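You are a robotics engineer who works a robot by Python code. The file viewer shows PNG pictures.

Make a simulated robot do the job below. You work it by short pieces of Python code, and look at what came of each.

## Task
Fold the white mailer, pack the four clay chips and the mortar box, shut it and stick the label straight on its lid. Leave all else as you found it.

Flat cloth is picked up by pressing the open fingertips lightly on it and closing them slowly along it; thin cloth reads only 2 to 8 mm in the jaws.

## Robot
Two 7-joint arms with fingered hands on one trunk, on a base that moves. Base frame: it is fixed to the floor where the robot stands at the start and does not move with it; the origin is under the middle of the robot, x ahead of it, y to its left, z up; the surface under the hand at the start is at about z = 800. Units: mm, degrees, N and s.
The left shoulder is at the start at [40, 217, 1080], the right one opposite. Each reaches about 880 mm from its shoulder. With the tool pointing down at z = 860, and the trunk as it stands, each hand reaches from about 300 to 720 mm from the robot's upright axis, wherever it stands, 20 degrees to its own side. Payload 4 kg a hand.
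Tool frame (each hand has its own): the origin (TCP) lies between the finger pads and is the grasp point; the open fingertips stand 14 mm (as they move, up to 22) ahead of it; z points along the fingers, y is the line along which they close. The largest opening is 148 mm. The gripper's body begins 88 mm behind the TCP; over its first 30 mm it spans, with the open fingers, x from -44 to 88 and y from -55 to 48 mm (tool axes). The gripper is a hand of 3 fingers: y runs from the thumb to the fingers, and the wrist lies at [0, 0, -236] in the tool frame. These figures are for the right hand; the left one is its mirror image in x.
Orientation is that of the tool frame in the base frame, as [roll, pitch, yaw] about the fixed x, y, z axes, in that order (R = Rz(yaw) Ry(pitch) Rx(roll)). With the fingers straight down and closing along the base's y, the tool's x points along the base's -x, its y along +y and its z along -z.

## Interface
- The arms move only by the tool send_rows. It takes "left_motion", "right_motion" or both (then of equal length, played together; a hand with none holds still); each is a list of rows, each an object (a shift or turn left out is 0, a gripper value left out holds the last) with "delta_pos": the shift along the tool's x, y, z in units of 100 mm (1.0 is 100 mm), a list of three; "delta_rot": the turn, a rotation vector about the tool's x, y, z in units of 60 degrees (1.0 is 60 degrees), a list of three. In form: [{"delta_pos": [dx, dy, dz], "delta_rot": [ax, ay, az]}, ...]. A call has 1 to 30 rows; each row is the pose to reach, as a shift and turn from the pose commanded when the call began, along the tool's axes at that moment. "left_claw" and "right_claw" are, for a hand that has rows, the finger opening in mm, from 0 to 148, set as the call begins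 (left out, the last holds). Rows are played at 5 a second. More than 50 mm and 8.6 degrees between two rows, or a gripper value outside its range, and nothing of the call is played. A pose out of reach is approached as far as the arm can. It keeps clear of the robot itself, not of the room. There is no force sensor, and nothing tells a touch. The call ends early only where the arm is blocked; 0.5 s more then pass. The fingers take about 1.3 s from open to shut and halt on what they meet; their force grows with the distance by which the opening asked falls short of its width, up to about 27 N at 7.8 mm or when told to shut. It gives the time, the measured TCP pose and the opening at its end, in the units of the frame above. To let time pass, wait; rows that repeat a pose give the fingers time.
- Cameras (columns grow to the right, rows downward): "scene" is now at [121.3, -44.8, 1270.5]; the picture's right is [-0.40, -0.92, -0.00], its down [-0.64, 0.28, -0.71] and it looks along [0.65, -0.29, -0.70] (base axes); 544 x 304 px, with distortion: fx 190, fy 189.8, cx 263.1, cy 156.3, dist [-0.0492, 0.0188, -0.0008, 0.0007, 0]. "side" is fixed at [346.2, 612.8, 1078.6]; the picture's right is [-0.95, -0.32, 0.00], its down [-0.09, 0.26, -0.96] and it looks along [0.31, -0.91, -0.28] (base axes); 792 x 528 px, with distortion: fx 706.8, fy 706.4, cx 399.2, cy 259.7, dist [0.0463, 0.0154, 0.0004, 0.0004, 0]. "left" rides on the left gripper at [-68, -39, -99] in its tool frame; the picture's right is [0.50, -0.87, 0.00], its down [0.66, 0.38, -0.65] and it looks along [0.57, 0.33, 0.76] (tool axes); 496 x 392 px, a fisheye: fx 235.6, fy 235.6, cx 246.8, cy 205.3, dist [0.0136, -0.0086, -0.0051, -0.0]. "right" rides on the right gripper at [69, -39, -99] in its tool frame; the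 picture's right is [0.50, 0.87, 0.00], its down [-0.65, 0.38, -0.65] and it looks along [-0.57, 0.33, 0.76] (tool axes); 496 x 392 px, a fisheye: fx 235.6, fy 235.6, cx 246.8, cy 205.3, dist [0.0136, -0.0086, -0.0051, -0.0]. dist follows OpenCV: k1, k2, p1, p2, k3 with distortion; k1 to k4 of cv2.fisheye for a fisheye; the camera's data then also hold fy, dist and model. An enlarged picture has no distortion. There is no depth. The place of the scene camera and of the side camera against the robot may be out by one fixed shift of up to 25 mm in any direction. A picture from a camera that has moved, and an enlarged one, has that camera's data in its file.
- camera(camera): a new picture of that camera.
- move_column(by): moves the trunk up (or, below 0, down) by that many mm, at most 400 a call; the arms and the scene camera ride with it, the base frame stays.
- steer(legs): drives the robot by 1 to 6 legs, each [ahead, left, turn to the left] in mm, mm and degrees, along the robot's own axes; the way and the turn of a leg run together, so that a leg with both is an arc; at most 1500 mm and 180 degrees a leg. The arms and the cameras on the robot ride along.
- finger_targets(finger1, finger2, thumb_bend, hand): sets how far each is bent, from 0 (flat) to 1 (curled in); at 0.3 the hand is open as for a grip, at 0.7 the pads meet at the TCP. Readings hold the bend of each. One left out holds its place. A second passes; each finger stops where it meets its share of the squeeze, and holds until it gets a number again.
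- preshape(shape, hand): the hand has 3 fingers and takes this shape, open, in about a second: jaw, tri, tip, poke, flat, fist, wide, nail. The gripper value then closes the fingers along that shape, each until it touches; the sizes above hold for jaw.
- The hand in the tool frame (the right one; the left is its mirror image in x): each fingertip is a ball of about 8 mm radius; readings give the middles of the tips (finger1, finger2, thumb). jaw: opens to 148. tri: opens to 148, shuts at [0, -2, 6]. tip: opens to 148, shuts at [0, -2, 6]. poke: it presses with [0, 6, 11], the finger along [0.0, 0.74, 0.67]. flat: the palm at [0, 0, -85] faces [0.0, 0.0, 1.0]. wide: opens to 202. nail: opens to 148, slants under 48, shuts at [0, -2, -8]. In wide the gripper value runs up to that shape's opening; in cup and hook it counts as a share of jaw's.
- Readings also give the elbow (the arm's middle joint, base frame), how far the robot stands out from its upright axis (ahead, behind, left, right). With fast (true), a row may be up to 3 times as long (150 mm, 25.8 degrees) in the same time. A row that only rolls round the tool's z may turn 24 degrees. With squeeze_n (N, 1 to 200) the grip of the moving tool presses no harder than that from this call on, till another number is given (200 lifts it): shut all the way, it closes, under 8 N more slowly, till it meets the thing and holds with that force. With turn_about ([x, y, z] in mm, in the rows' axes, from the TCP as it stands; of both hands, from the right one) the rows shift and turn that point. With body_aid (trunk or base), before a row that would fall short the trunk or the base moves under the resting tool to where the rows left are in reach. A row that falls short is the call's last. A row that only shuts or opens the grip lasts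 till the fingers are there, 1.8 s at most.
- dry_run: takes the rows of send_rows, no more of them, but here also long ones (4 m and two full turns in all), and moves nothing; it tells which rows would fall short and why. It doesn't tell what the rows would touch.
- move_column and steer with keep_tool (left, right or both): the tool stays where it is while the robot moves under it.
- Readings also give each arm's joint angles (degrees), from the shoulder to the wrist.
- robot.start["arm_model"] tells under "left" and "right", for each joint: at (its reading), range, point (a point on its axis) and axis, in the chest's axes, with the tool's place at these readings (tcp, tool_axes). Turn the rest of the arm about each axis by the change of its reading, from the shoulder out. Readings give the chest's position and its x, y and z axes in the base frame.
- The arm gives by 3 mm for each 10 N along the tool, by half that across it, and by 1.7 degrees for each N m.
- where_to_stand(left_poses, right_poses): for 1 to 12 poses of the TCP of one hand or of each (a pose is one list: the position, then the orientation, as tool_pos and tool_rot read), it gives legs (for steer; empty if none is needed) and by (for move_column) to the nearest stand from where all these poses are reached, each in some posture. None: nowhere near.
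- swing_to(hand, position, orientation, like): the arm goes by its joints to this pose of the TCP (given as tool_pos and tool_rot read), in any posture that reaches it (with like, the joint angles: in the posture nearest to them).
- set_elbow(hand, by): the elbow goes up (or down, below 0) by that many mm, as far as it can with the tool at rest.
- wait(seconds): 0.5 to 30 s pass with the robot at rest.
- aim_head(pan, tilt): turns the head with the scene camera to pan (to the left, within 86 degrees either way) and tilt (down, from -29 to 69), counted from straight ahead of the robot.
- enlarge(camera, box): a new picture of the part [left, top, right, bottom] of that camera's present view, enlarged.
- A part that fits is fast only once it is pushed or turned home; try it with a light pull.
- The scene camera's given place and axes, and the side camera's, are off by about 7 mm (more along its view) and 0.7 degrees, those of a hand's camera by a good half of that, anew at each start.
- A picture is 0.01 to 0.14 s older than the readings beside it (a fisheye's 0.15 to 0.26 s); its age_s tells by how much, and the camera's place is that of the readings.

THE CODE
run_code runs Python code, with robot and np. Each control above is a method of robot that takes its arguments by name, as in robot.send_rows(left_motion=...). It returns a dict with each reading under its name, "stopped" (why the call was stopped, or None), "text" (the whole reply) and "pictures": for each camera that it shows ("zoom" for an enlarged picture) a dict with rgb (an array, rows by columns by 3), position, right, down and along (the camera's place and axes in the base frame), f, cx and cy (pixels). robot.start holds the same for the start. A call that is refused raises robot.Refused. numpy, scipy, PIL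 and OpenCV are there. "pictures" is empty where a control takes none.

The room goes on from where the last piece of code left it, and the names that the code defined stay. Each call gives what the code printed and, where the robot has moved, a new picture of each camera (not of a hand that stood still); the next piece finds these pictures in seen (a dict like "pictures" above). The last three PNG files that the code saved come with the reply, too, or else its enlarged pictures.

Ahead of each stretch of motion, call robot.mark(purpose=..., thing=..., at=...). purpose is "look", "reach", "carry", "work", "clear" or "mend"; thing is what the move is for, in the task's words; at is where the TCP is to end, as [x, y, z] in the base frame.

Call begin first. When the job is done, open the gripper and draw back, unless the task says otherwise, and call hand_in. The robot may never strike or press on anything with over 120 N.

Request:
begin()

```text
The code runs in /workdir/runs/start0.
t: 0.0
left_tool_pos: [452.7, -3.0, 1019.4]
left_tool_rot: [180.0, 0.0, -179.9]
left_opening: 147.9
left_shape: jaw
left_bend: [0.3, 0.3, 0.3]
left_fingertips: [[-71.5, 41.4, 5.4], [70.5, 41.0, 6.4], [-0.3, -82.5, 5.9]]
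left_joint angles: [114.6, 12.4, -91.5, 91.6, -103.6, 113.8, -48.0]
left_elbow: [369.1, 266.8, 1229.1]
right_tool_pos: [315.0, -416.4, 935.6]
right_tool_rot: [179.9, -0.1, 180.0]
right_opening: 148.2
right_shape: jaw
right_bend: [0.3, 0.3, 0.3]
right_fingertips: [[70.8, 40.7, 5.8], [-71.7, 41.0, 6.6], [0.2, -82.0, 5.9]]
right_joint angles: [60.4, 82.6, -37.0, 127.3, -135.2, 143.8, 78.3]
right_elbow: [110.3, -574.9, 1068.7]
trunk travel left (down, up): [-250.0, 256.0]
robot x, y, heading: [-5.5, -2.6, -0.1]
stands out: [547.0, 276.0, 321.0, 651.0]
chest position: [3.7, -2.8, 1080.0]
chest axes: [[1.0, 0.0, -0.0037], [0.0, 1.0, 0.0019], [0.0037, -0.0019, 1.0]]
head pan, tilt: [-23.7, 44.4]
at 0 s; pictures: scene, right, left, side
```

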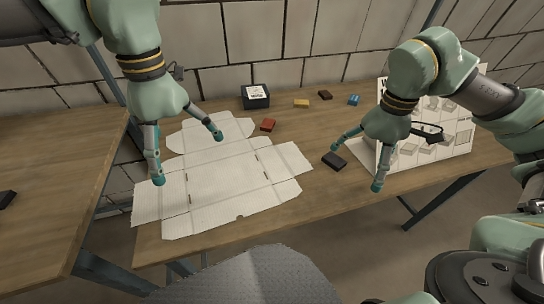

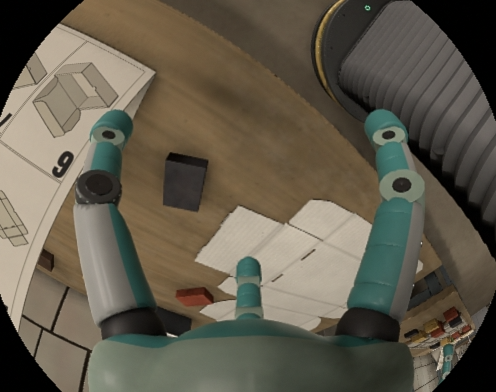

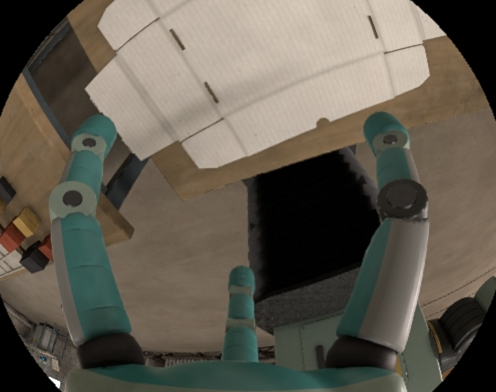

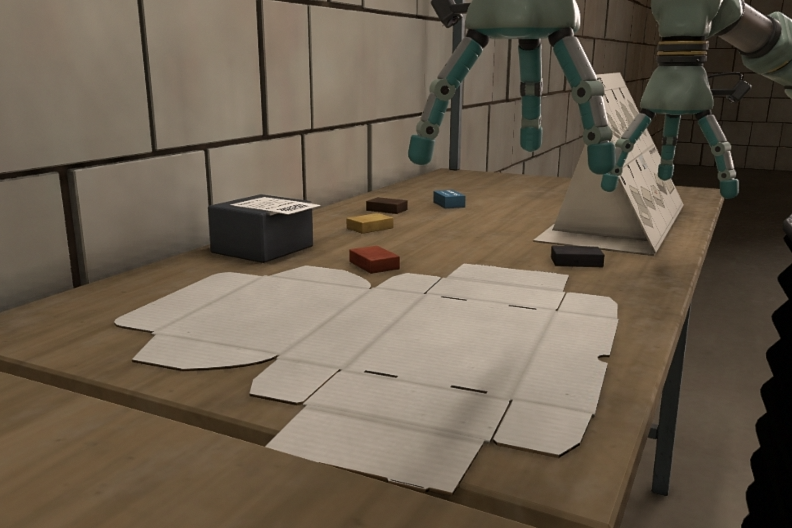

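```python
import numpy as np, cv2, json
from PIL import Image
print(robot.start.keys())
print(json.dumps(robot.start['arm_model'], default=str)[:3000])
for k,v in robot.start['pictures'].items():
    print(k, {a:(b if a!='rgb' else b.shape) for a,b in v.items()})
r1=robot.enlarge(camera='scene', box=[340,60,500,190])
r2=robot.enlarge(camera='scene', box=[120,90,330,250])
r3=robot.enlarge(camera='scene', box=[230,70,380,180])
print(r1['text'])
```

```text
dict_keys(['stopped', 'text', 't', 'left_tool_pos', 'left_tool_rot', 'left_opening', 'left_shape', 'left_bend', 'left_fingertips', 'left_joint angles', 'left_elbow', 'right_tool_pos', 'right_tool_rot', 'right_opening', 'right_shape', 'right_bend', 'right_fingertips', 'right_joint angles', 'right_elbow', 'trunk travel left (down, up)', 'robot x, y, heading', 'stands out', 'chest position', 'chest axes', 'head pan, tilt', 'pictures', 'arm_model'])
{"left": {"at": [114.56, 12.39, -91.52, 91.56, -103.61, 113.85, -48.0], "range": [[-66.0, 170.0], [-23.0, 147.0], [-147.0, 147.0], [2.0, 144.0], [-164.0, 164.0], [-164.0, 164.0], [-172.0, 172.0]], "point": [[36.0, 148.5, 0.7], [36.0, 218.6, 0.5], [133.2, 242.2, 45.3], [366.1, 267.9, 151.9], [409.1, 186.3, 169.3], [443.4, 0.9, 179.9], [443.8, 0.7, 124.9]], "axis": [[0.0, -1.0, 0.0019], [-0.419, 0.0017, 0.908], [-0.8868, -0.2153, -0.4089], [0.4137, 0.0242, -0.9101], [-0.1816, 0.9817, -0.0565], [0.5757, 0.6449, 0.5027], [-0.007, 0.0023, 1.0]], "slides": [false, false, false, false, false, false, false], "tcp": [445.0, 0.3, -55.7], "tool_axes": [[-1.0, -0.0005, -0.007], [-0.0005, 1.0, -0.0023], [0.007, -0.0023, -1.0]]}, "right": {"at": [60.38, 82.56, -37.02, 127.34, -135.18, 143.8, 78.33], "range": [[-66.0, 170.0], [-23.0, 147.0], [-147.0, 147.0], [2.0, 144.0], [-164.0, 164.0], [-164.0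, 164.0], [-172.0, 172.0]], "point": [[36.0, -144.3, 1.2], [36.0, -214.5, 1.4], [48.4, -323.2, -5.4], [104.6, -574.3, -9.1], [182.3, -537.6, 28.5], [306.4, -412.1, 96.0], [306.7, -412.3, 41.0]], "axis": [[0.0, -1.0, 0.0019], [-0.491, -0.0017, -0.8711], [0.1127, -0.9917, -0.0617], [-0.394, -0.1016, 0.9135], [0.6569, 0.664, 0.3572], [0.1782, 0.8467, -0.5014], [0.0062, -0.0027, -1.0]], "slides": [false, false, false, false, false, false, false], "tcp": [307.9, -412.8, -139.7], "tool_axes": [[-1.0, 0.0, -0.0062], [0.0, 1.0, -0.0027], [0.0062, -0.0027, -1.0]]}}
scene {'position': array([ 121.3,  -44.8, 1270.5]), 'right': array([-4.017e-01, -9.158e-01, -3.000e-04]), 'down': array([-0.6431,  0.2823, -0.7118]), 'along': array([ 0.652 , -0.2858, -0.7023]), 'f': 190.0, 'cx': 263.1, 'cy': 156.3, 'fy': 189.8, 'dist': array([-0.0492,  0.0188, -0.0008,  0.0007,  0.    ]), 'model': 'radial', 'age_s': 0.031, 'rgb': (304, 544, 3)}
right {'position': array([ 246.3, -455.4, 1034.1]), 'right': array([-0.4998,  0.8661,  0.0011]), 'down': array([0.6564, 0.3779, 0.6529]), 'along': array([ 0.5652,  0.3271, -0.7574]), 'f': 235.6, 'cx': 246.8, 'cy': 205.3, 'fy': 235.6, 'dist': array([ 0.0136, -0.0086, -0.0051, -0.    ]), 'model': 'fisheye', 'age_s': 0.176, 'rgb': (392, 496, 3)}
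left {'position': array([ 520. ,  -43.7, 1119.1]), 'right': array([-4.994e-01, -8.664e-01,  7.000e-04]), 'down': array([-0.6549,  0.3779,  0.6545]), 'along': array([-0.5673,  0.3264, -0.7561]), 'f': 235.6, 'cx': 246.8, 'cy': 205.3, 'fy': 235.6, 'dist': array([ 0.0136, -0.0086, -0.0051, -0.    ]), 'model': 'fisheye', 'age_s': 0.225, 'rgb': (392, 496, 3)}
side {'position': array([ 346.2,  612.8, 1078.6]), 'right': array([-0.948 , -0.3181,  0.    ]), 'down': array([-0.0876,  0.2611, -0.9613]), 'along': array([ 0.3058, -0.9114, -0.2754]), 'f': 706.8, 'cx': 399.2, 'cy': 259.7, 'fy': 706.4, 'dist': array([0.0463, 0.0154, 0.0004, 0.0004, 0.    ]), 'model': 'radial', 'age_s': 0.064, 'rgb': (528, 792, 3)}
2.29 times; it has an f, cx and cy of its own
at 0 s; pictures: 002_zoom.png, 003_zoom.png, 004_zoom.png
```

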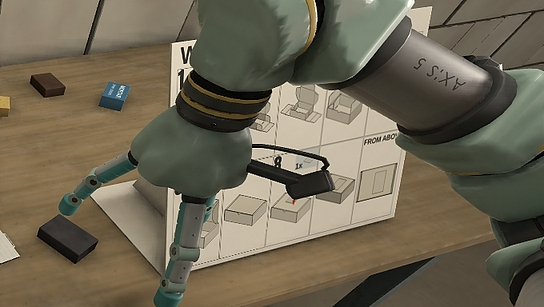

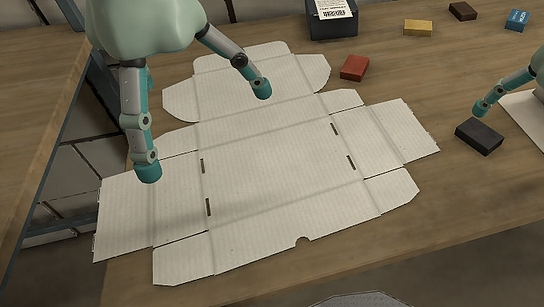

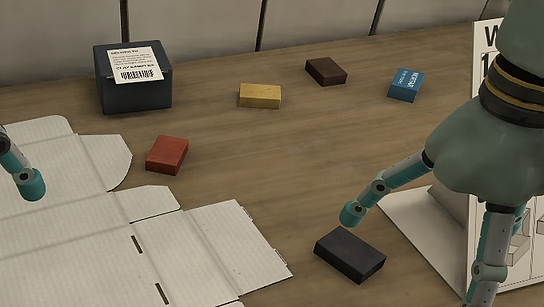

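```python
import numpy as np, cv2
from scipy.spatial.transform import Rotation as Rot
np.set_printoptions(precision=1, suppress=True, linewidth=160)
def ray(p,u,v):
    K=np.array([[p['f'],0,p['cx']],[0,p.get('fy',p['f']),p['cy']],[0,0,1.]])
    pt=np.array([[[u,v]]],float)
    m=p.get('model',None)
    if m=='fisheye':
        x,y=cv2.fisheye.undistortPoints(pt,K,np.array(p['dist'],float))[0,0]
    elif m=='radial':
        x,y=cv2.undistortPoints(pt,K,np.array(p['dist'],float))[0,0]
    else:
        x,y=(u-p['cx'])/K[0,0],(v-p['cy'])/K[1,1]
    d=x*np.array(p['right'])+y*np.array(p['down'])+np.array(p['along'])
    return np.array(p['position'],float), d/np.linalg.norm(d)
def onz(p,u,v,z):
    o,d=ray(p,u,v); return o+d*(z-o[2])/d[2]
def proj(p,P):
    P=np.atleast_2d(np.array(P,float))-np.array(p['position'])
    C=np.stack([P@np.array(p['right']),P@np.array(p['down']),P@np.array(p['along'])],1)
    K=np.array([[p['f'],0,p['cx']],[0,p.get('fy',p['f']),p['cy']],[0,0,1.]])
    m=p.get('model',None)
    if m=='fisheye':
        r=np.hypot(C[:,0],C[:,1]); th=np.arctan2(r,C[:,2]); k=p['dist']
        td=th*(1+k[0]*th**2+k[1]*th**4+k[2]*th**6+k[3]*th**8)
        s=td/np.maximum(r,1e-9)
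        return np.stack([K[0,0]*C[:,0]*s+K[0,2],K[1,1]*C[:,1]*s+K[1,2]],1)
    d=np.array(p['dist'],float) if m=='radial' else np.zeros(5)
    return cv2.projectPoints(C,np.zeros(3),np.zeros(3),K,d)[0][:,0,:]
def tri(*obs):
    A=np.zeros((3,3));b=np.zeros(3);rs=[]
    for p,u,v in obs:
        o,d=ray(p,u,v);M=np.eye(3)-np.outer(d,d);A+=M;b+=M@o;rs.append((o,d))
    X=np.linalg.solve(A,b)
    return X,[float(np.linalg.norm(np.cross(X-o,d))) for o,d in rs]
def zoom(cam,box):
    return robot.enlarge(camera=cam,box=[int(b) for b in box])['pictures']['zoom']
def save(name,img,s=1):
    if isinstance(img,dict): img=img['rgb']
    if s!=1: img=cv2.resize(img,None,fx=s,fy=s,interpolation=cv2.INTER_CUBIC)
    Image.fromarray(img).save(name)
a=zoom('scene',[390,85,480,135]); b=zoom('scene',[390,125,480,175])
save('a.png',np.vstack([a['rgb'],b['rgb']]),2)
c=zoom('right',[0,20,170,220]); save('c.png',c,2)
d=zoom('side',[540,60,720,260]); save('d.png',d,1.5)
print({k:v for k,v in a.items() if k!='rgb'})
```

```text
{'position': array([ 121.3,  -44.8, 1270.5]), 'right': array([-0.4, -0.9, -0. ]), 'down': array([-0.6,  0.3, -0.7]), 'along': array([ 0.7, -0.3, -0.7]), 'f': 1096.7, 'cx': -745.9, 'cy': 427.7, 'age_s': 0.031}
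at 0 s; pictures: a.png, c.png, d.png
```

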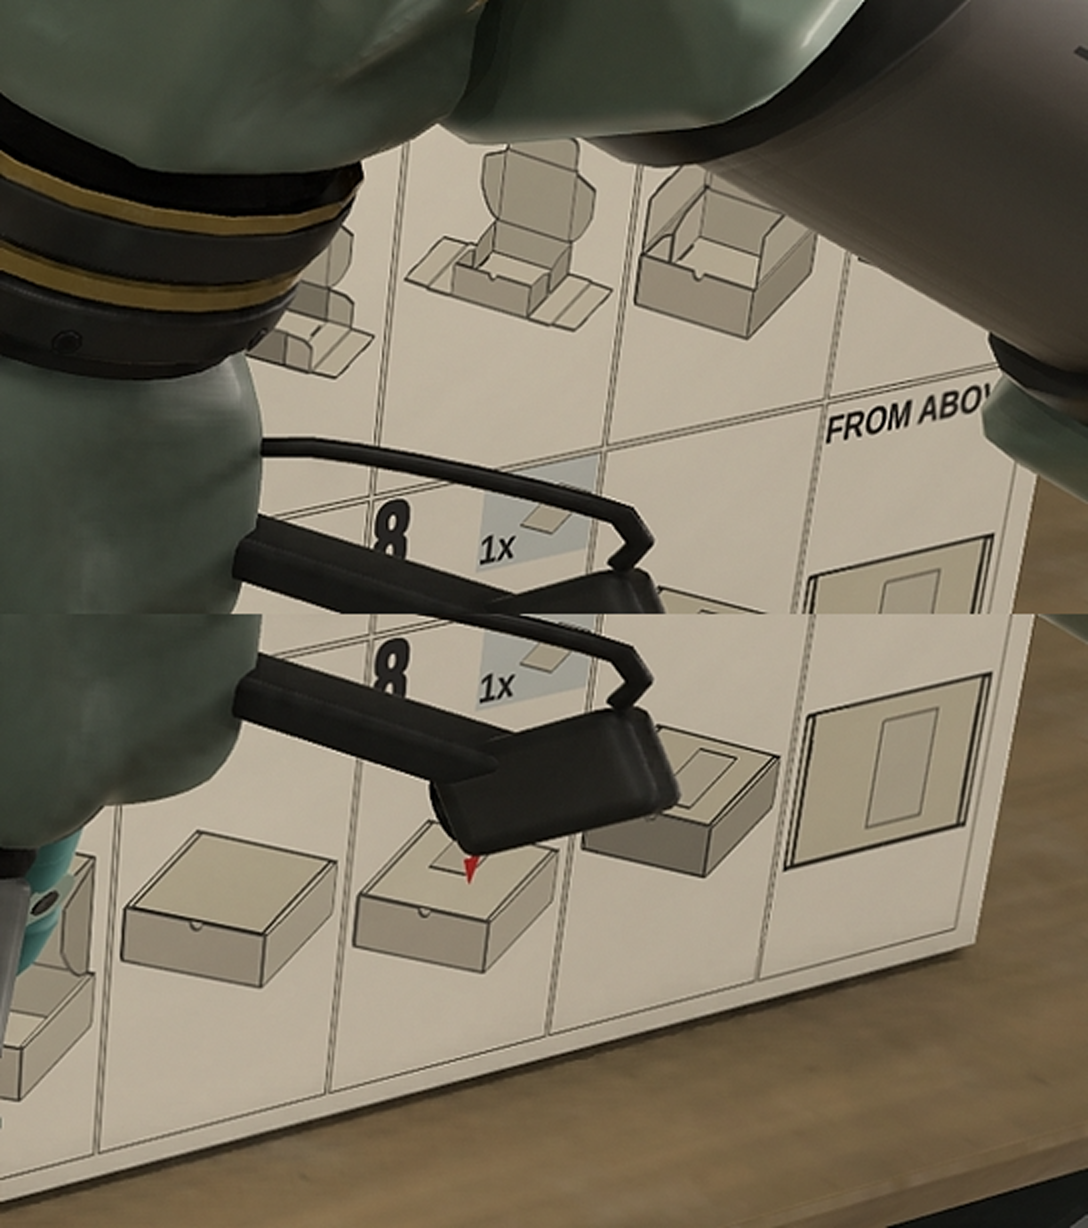

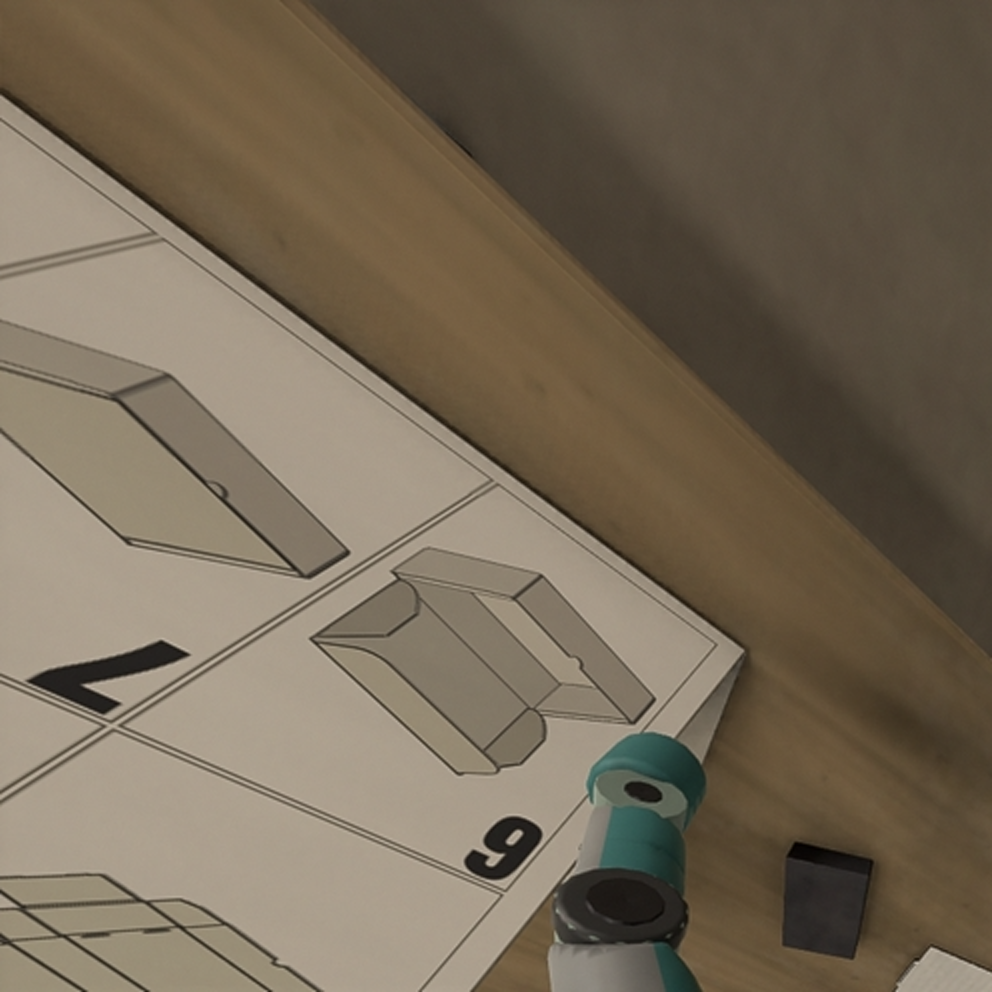

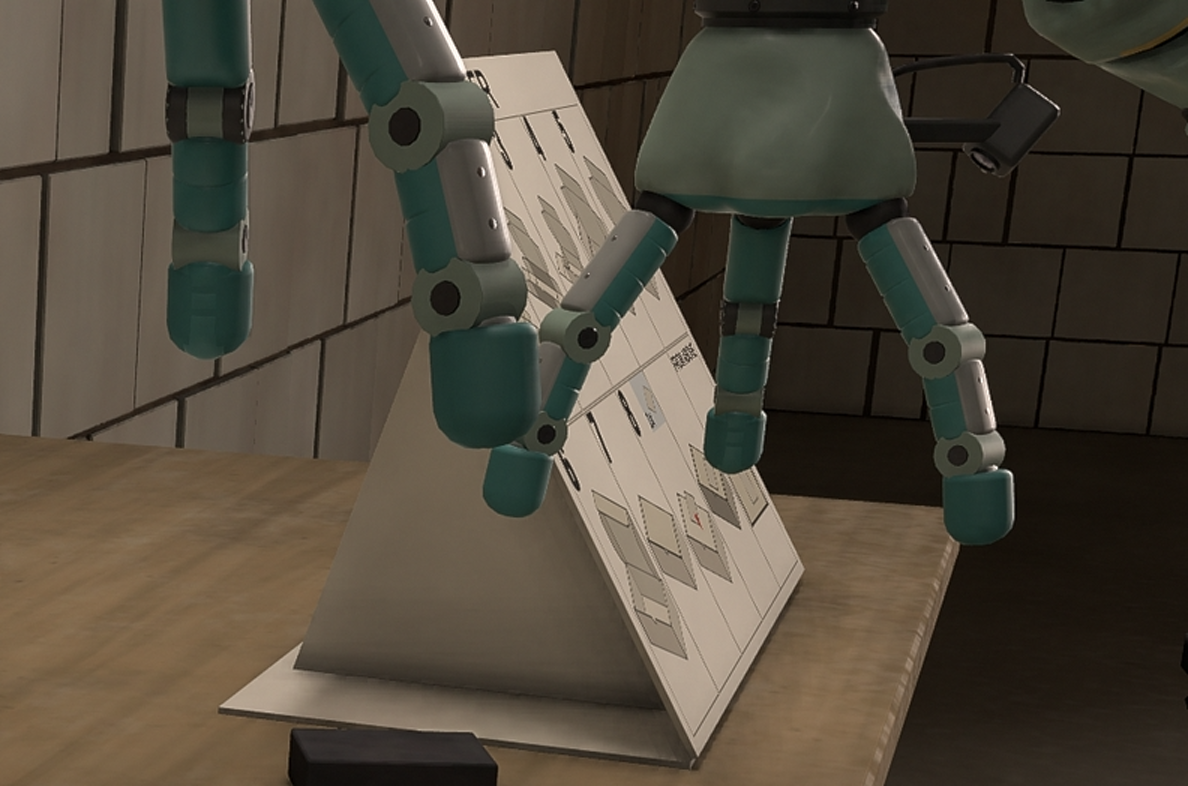

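```python
S0={}
S0['scene']=zoom('scene',[125,100,325,245]); save('a.png',S0['scene'],2.5)
S0['side']=zoom('side',[100,240,640,510]); save('b.png',S0['side'],2)
S0['left']=robot.camera(camera='left')['pictures']['left']; save('c.png',S0['left'],2.5)
for k in S0: print(k,S0[k]['rgb'].shape)
```

```text
scene (307, 544, 3)
side (524, 792, 3)
left (392, 496, 3)
at 0 s; pictures: a.png, b.png, c.png
```

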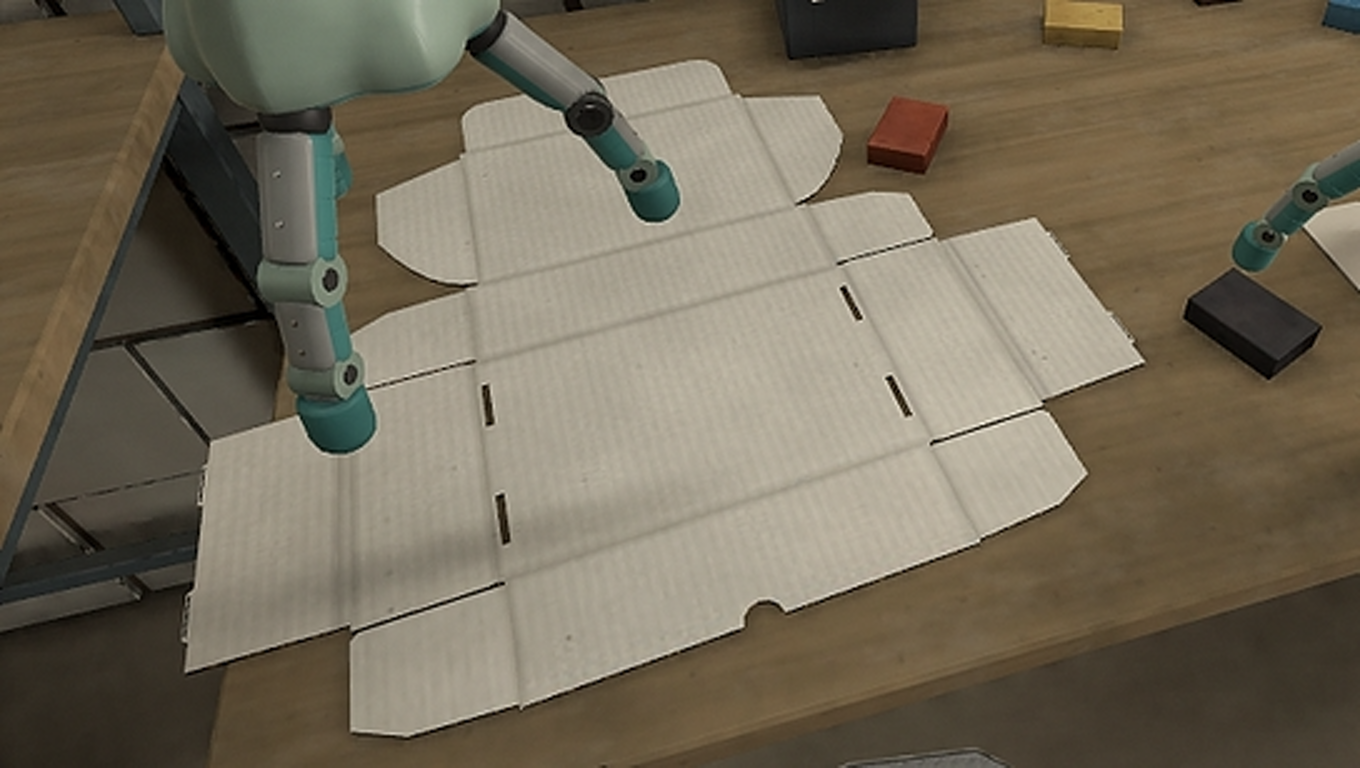

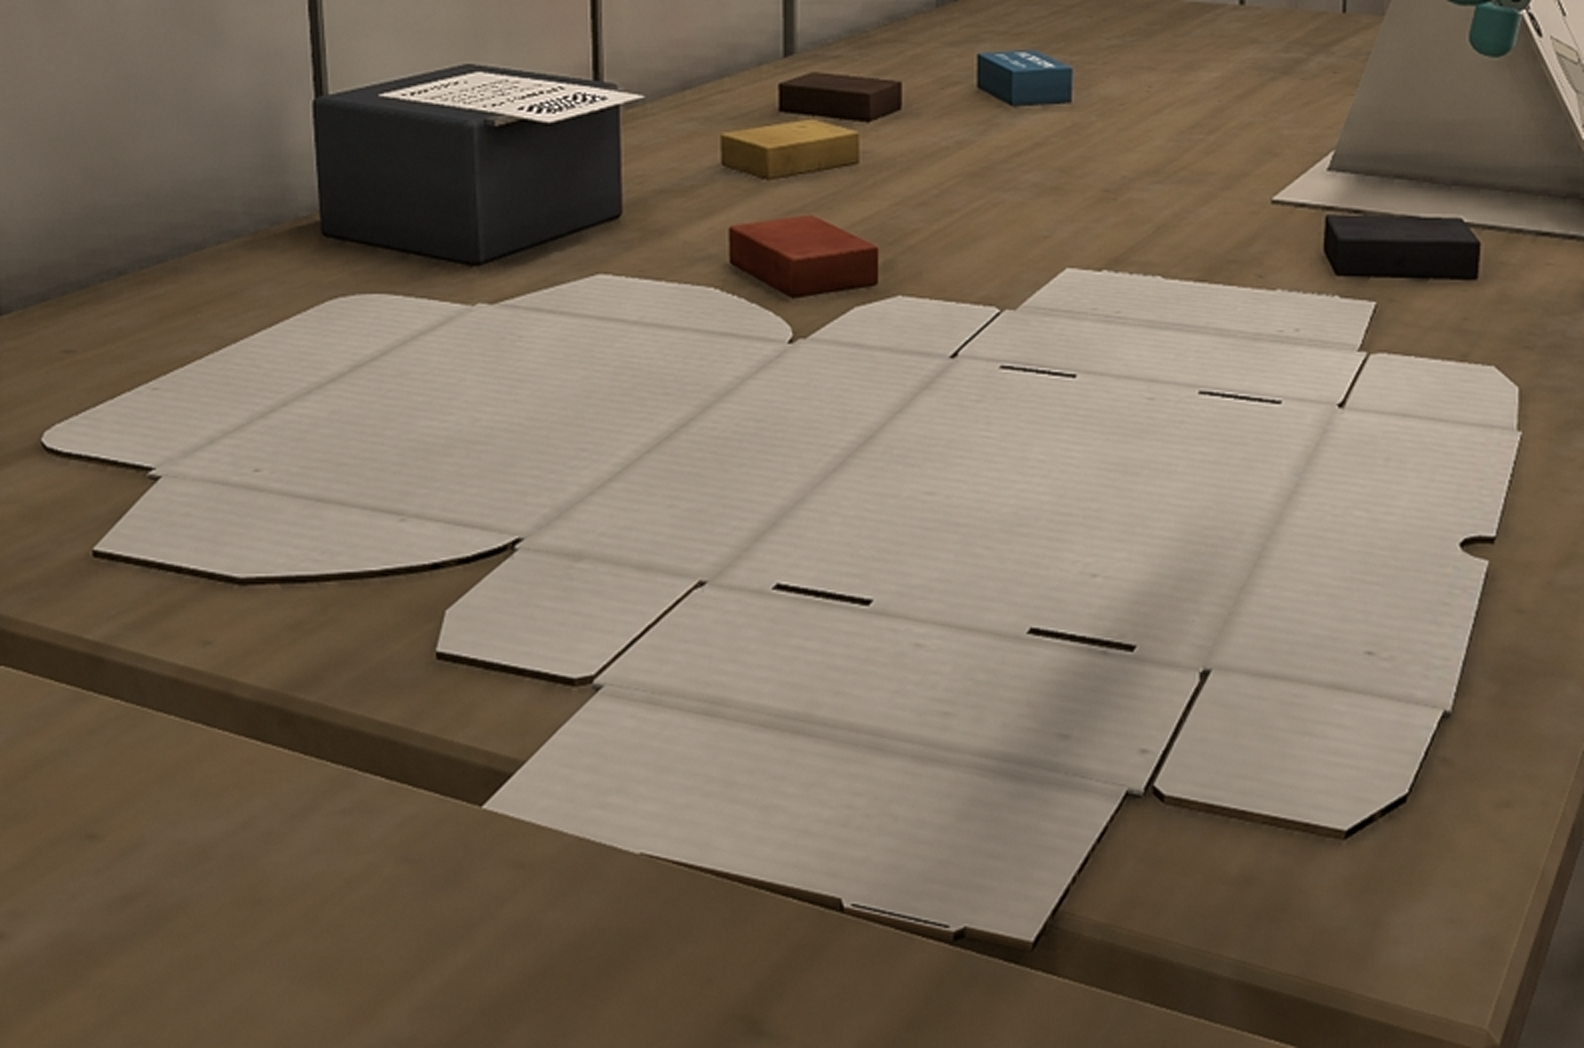

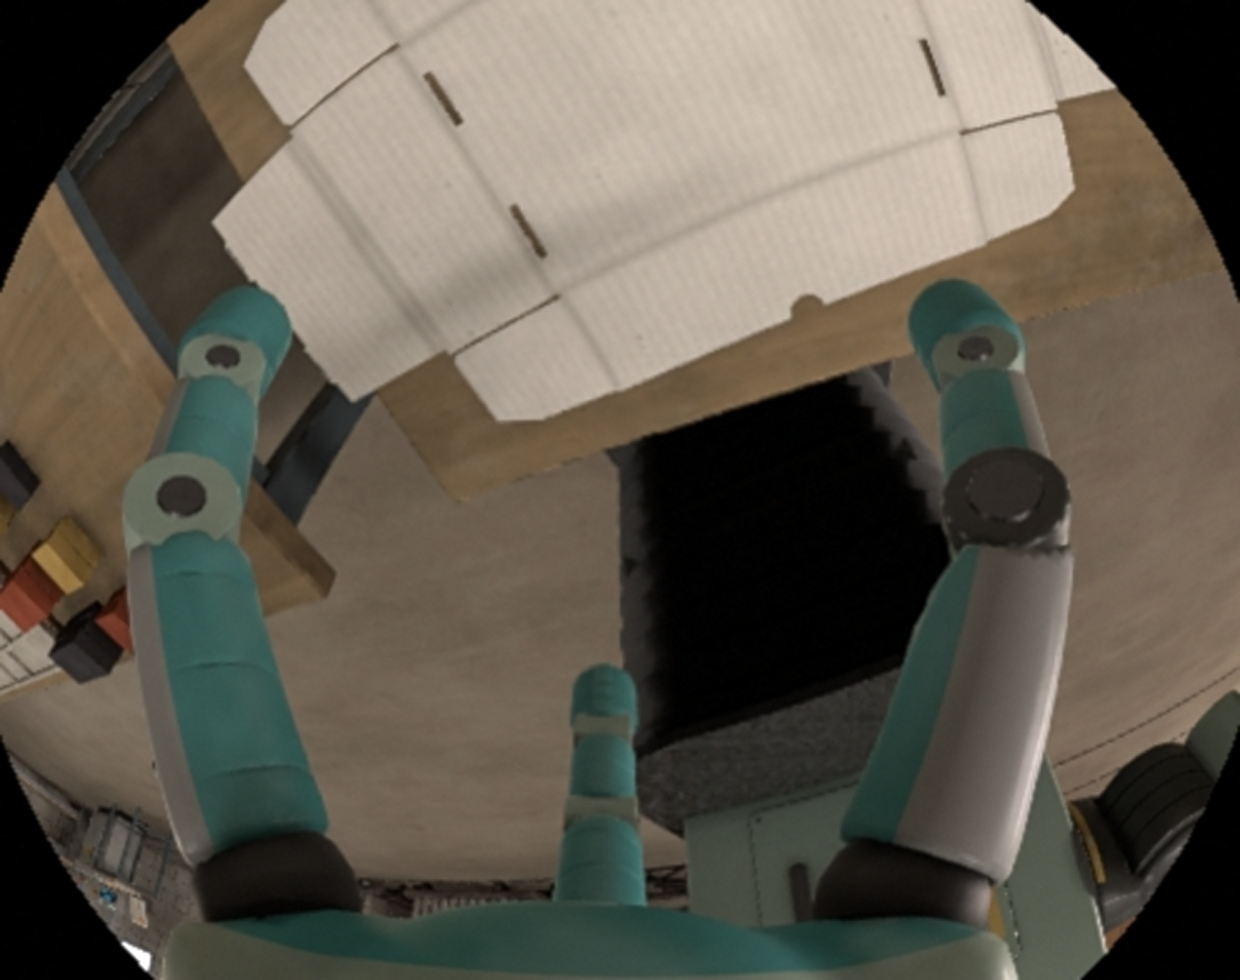

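```python
def px(p,s): return ((p[0]+0.5)/s-0.5,(p[1]+0.5)/s-0.5)
obs0={
'FL':[(503,583),(1205,671),(557,297)],
'FR':[(932,443),(1341,405),(962,132)],
'BL':[(474,362),(703,582),(396,46)],
'BR':[(838,263),(954,356),None],
'sLF':[(503,518),(1081,640),(528,230)],
'sLB':[(488,404),(822,594),(443,98)],
'sRF':[(899,396),(1240,397),(932,67)],
'sRB':[(851,302),(1038,371),None],
'iLF':[(185,671),(1033,941),(352,401)],
'iLB':[(211,440),None,(213,221)],
'iRF':[(1144,362),(1376,302),None],
'iRB':[(1034,218),(1067,268),None],
'wL':[(521,708),(1450,712),(620,390)],
'wR':[(981,541),(1521,432),(987,243)],
}
cams=['scene','side','left'];sc=[2.5,2,2.5]
for n,o in obs0.items():
    ob=[(S0[c],*px(p,s)) for c,p,s in zip(cams,o,sc) if p]
    X,e=tri(*ob)
    print(n,X,np.round(e,1),[onz(*q,802)[:2] for q in ob])
S0['right']=robot.camera(camera='right')['pictures']['right']
S0['rz']=zoom('right',[150,130,400,330]); save('a.png',S0['rz'],2.5)
```

```text
FL [438.3  41.3 792.1] [9.5 7.3 4.3] [array([441. ,  34.8]), array([429. ,  72.7]), array([438.3,  42.4])]
FR [ 427.7 -212.4  792. ] [9.6 8.9 2.9] [array([ 432.5, -211.4]), array([ 417.8, -163.4]), array([ 427.9, -209. ])]
BL [607.4  33.2 792.9] [7.8 8.8 3.8] [array([608.,  29.]), array([587.8,  63.1]), array([606.6,  34.5])]
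BR [ 596.3 -218.9  793. ] [9.9 9.9] [array([ 601.3, -218.7]), array([ 576.1, -172.4])]
sLF [479.3  34.  792.3] [8.9 7.9 3. ] [array([481.7,  29. ]), array([466.9,  64.8]), array([479.8,  34.6])]
sLB [566.8  29.8 793.2] [8.4 8.7 3.3] [array([568.8,  25.5]), array([549.7,  59.5]), array([566.4,  31. ])]
sRF [ 468.9 -209.2  791.6] [9.7 9.  2. ] [array([ 473.1, -208.3]), array([ 456.2, -160.1]), array([ 468.8, -205.1])]
sRB [ 557.2 -212.7  792.2] [9.8 9.8] [array([ 561.4, -212.3]), array([ 538.5, -165.1])]
iLF [453.2 194.3 794. ] [8.9 7.8 5.3] [array([455. , 185.1]), array([442.9, 214.5]), array([453.8, 195. ])]
iLB [603.2 180.2 807.7] [2.7 2.7] [array([606.7, 180.1]), array([605.9, 187.7])]
iRF [ 431.3 -365.6  790.3] [10.3 10.3] [array([ 435.8, -363.2]), array([ 418.5, -304.8])]
iRB [ 582.8 -370.8  792.8] [10.6 10.6] [array([ 588.6, -370.4]), array([ 562.3, -313.7])]
wL [366.7  42.4 791.3] [9.1 7.2 4. ] [array([370. ,  36.6]), array([361.4,  75.3]), array([368. ,  42.1])]
wR [ 356.5 -207.8  791.2] [10.1  9.4  4.3] [array([ 362.2, -207.3]), array([ 350.9, -155. ]), array([ 357.3, -204.7])]
at 0 s; pictures: a.png
```

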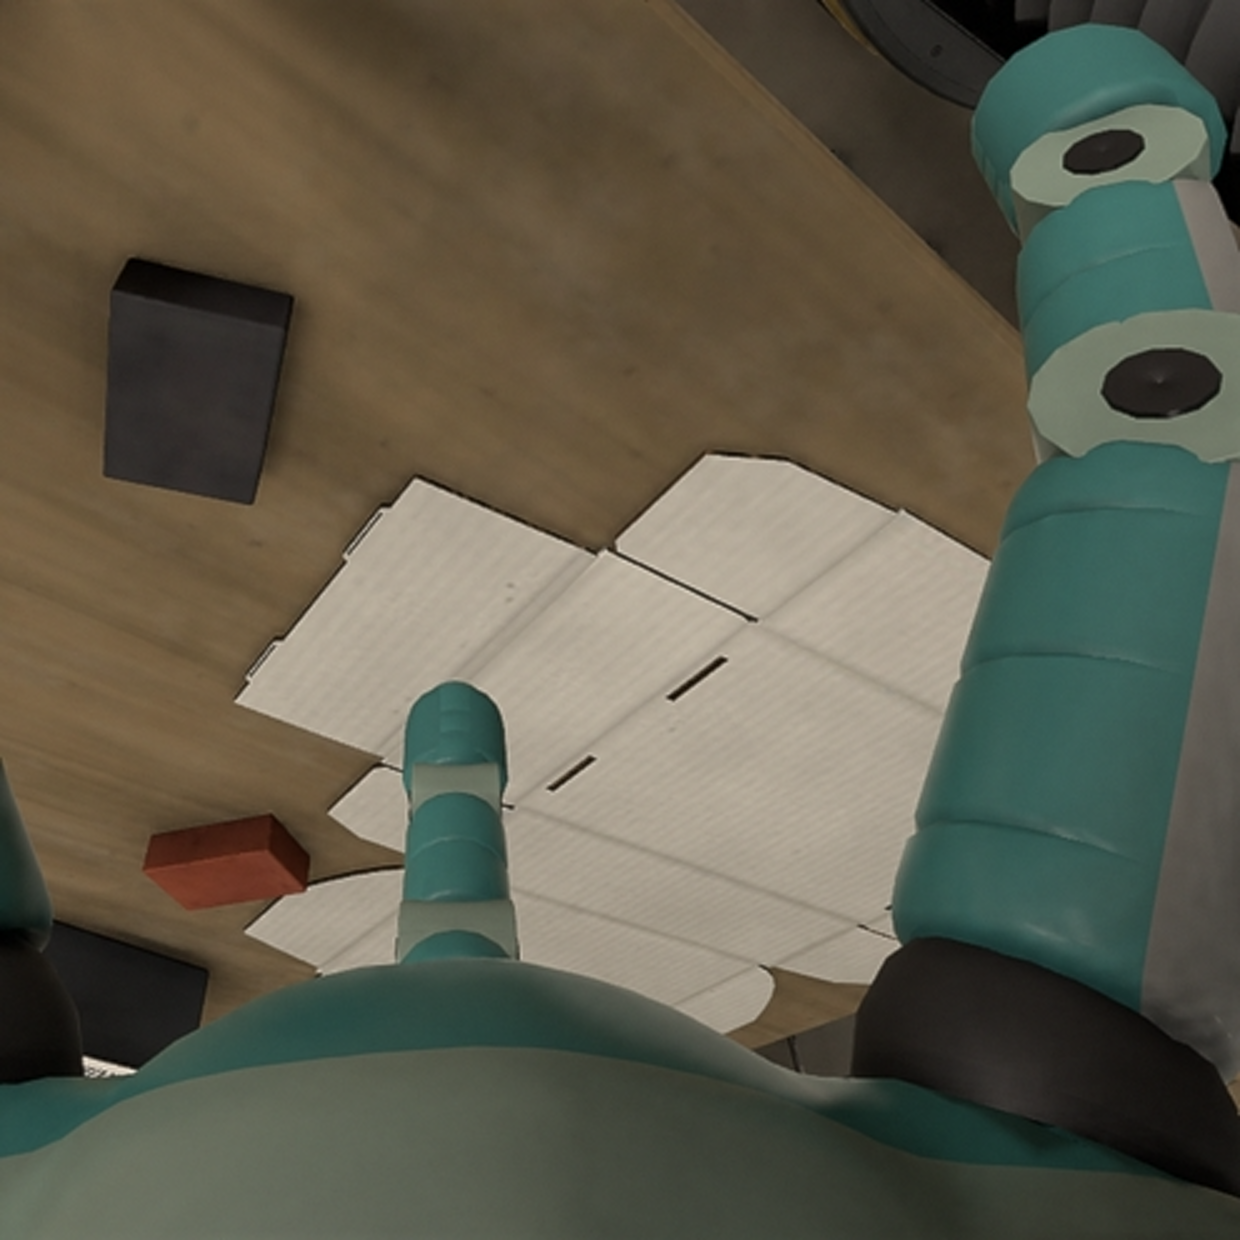

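```python
S0['sideL']=zoom('side',[395,0,655,180]); save('a.png',S0['sideL'],2)
S0['sideR']=zoom('side',[580,40,792,210]); save('b.png',S0['sideR'],2)
z=zoom('side',[480,400,612,488]); save('c.png',z,1.5)
```

```text
at 0 s; pictures: a.png, b.png, c.png
```

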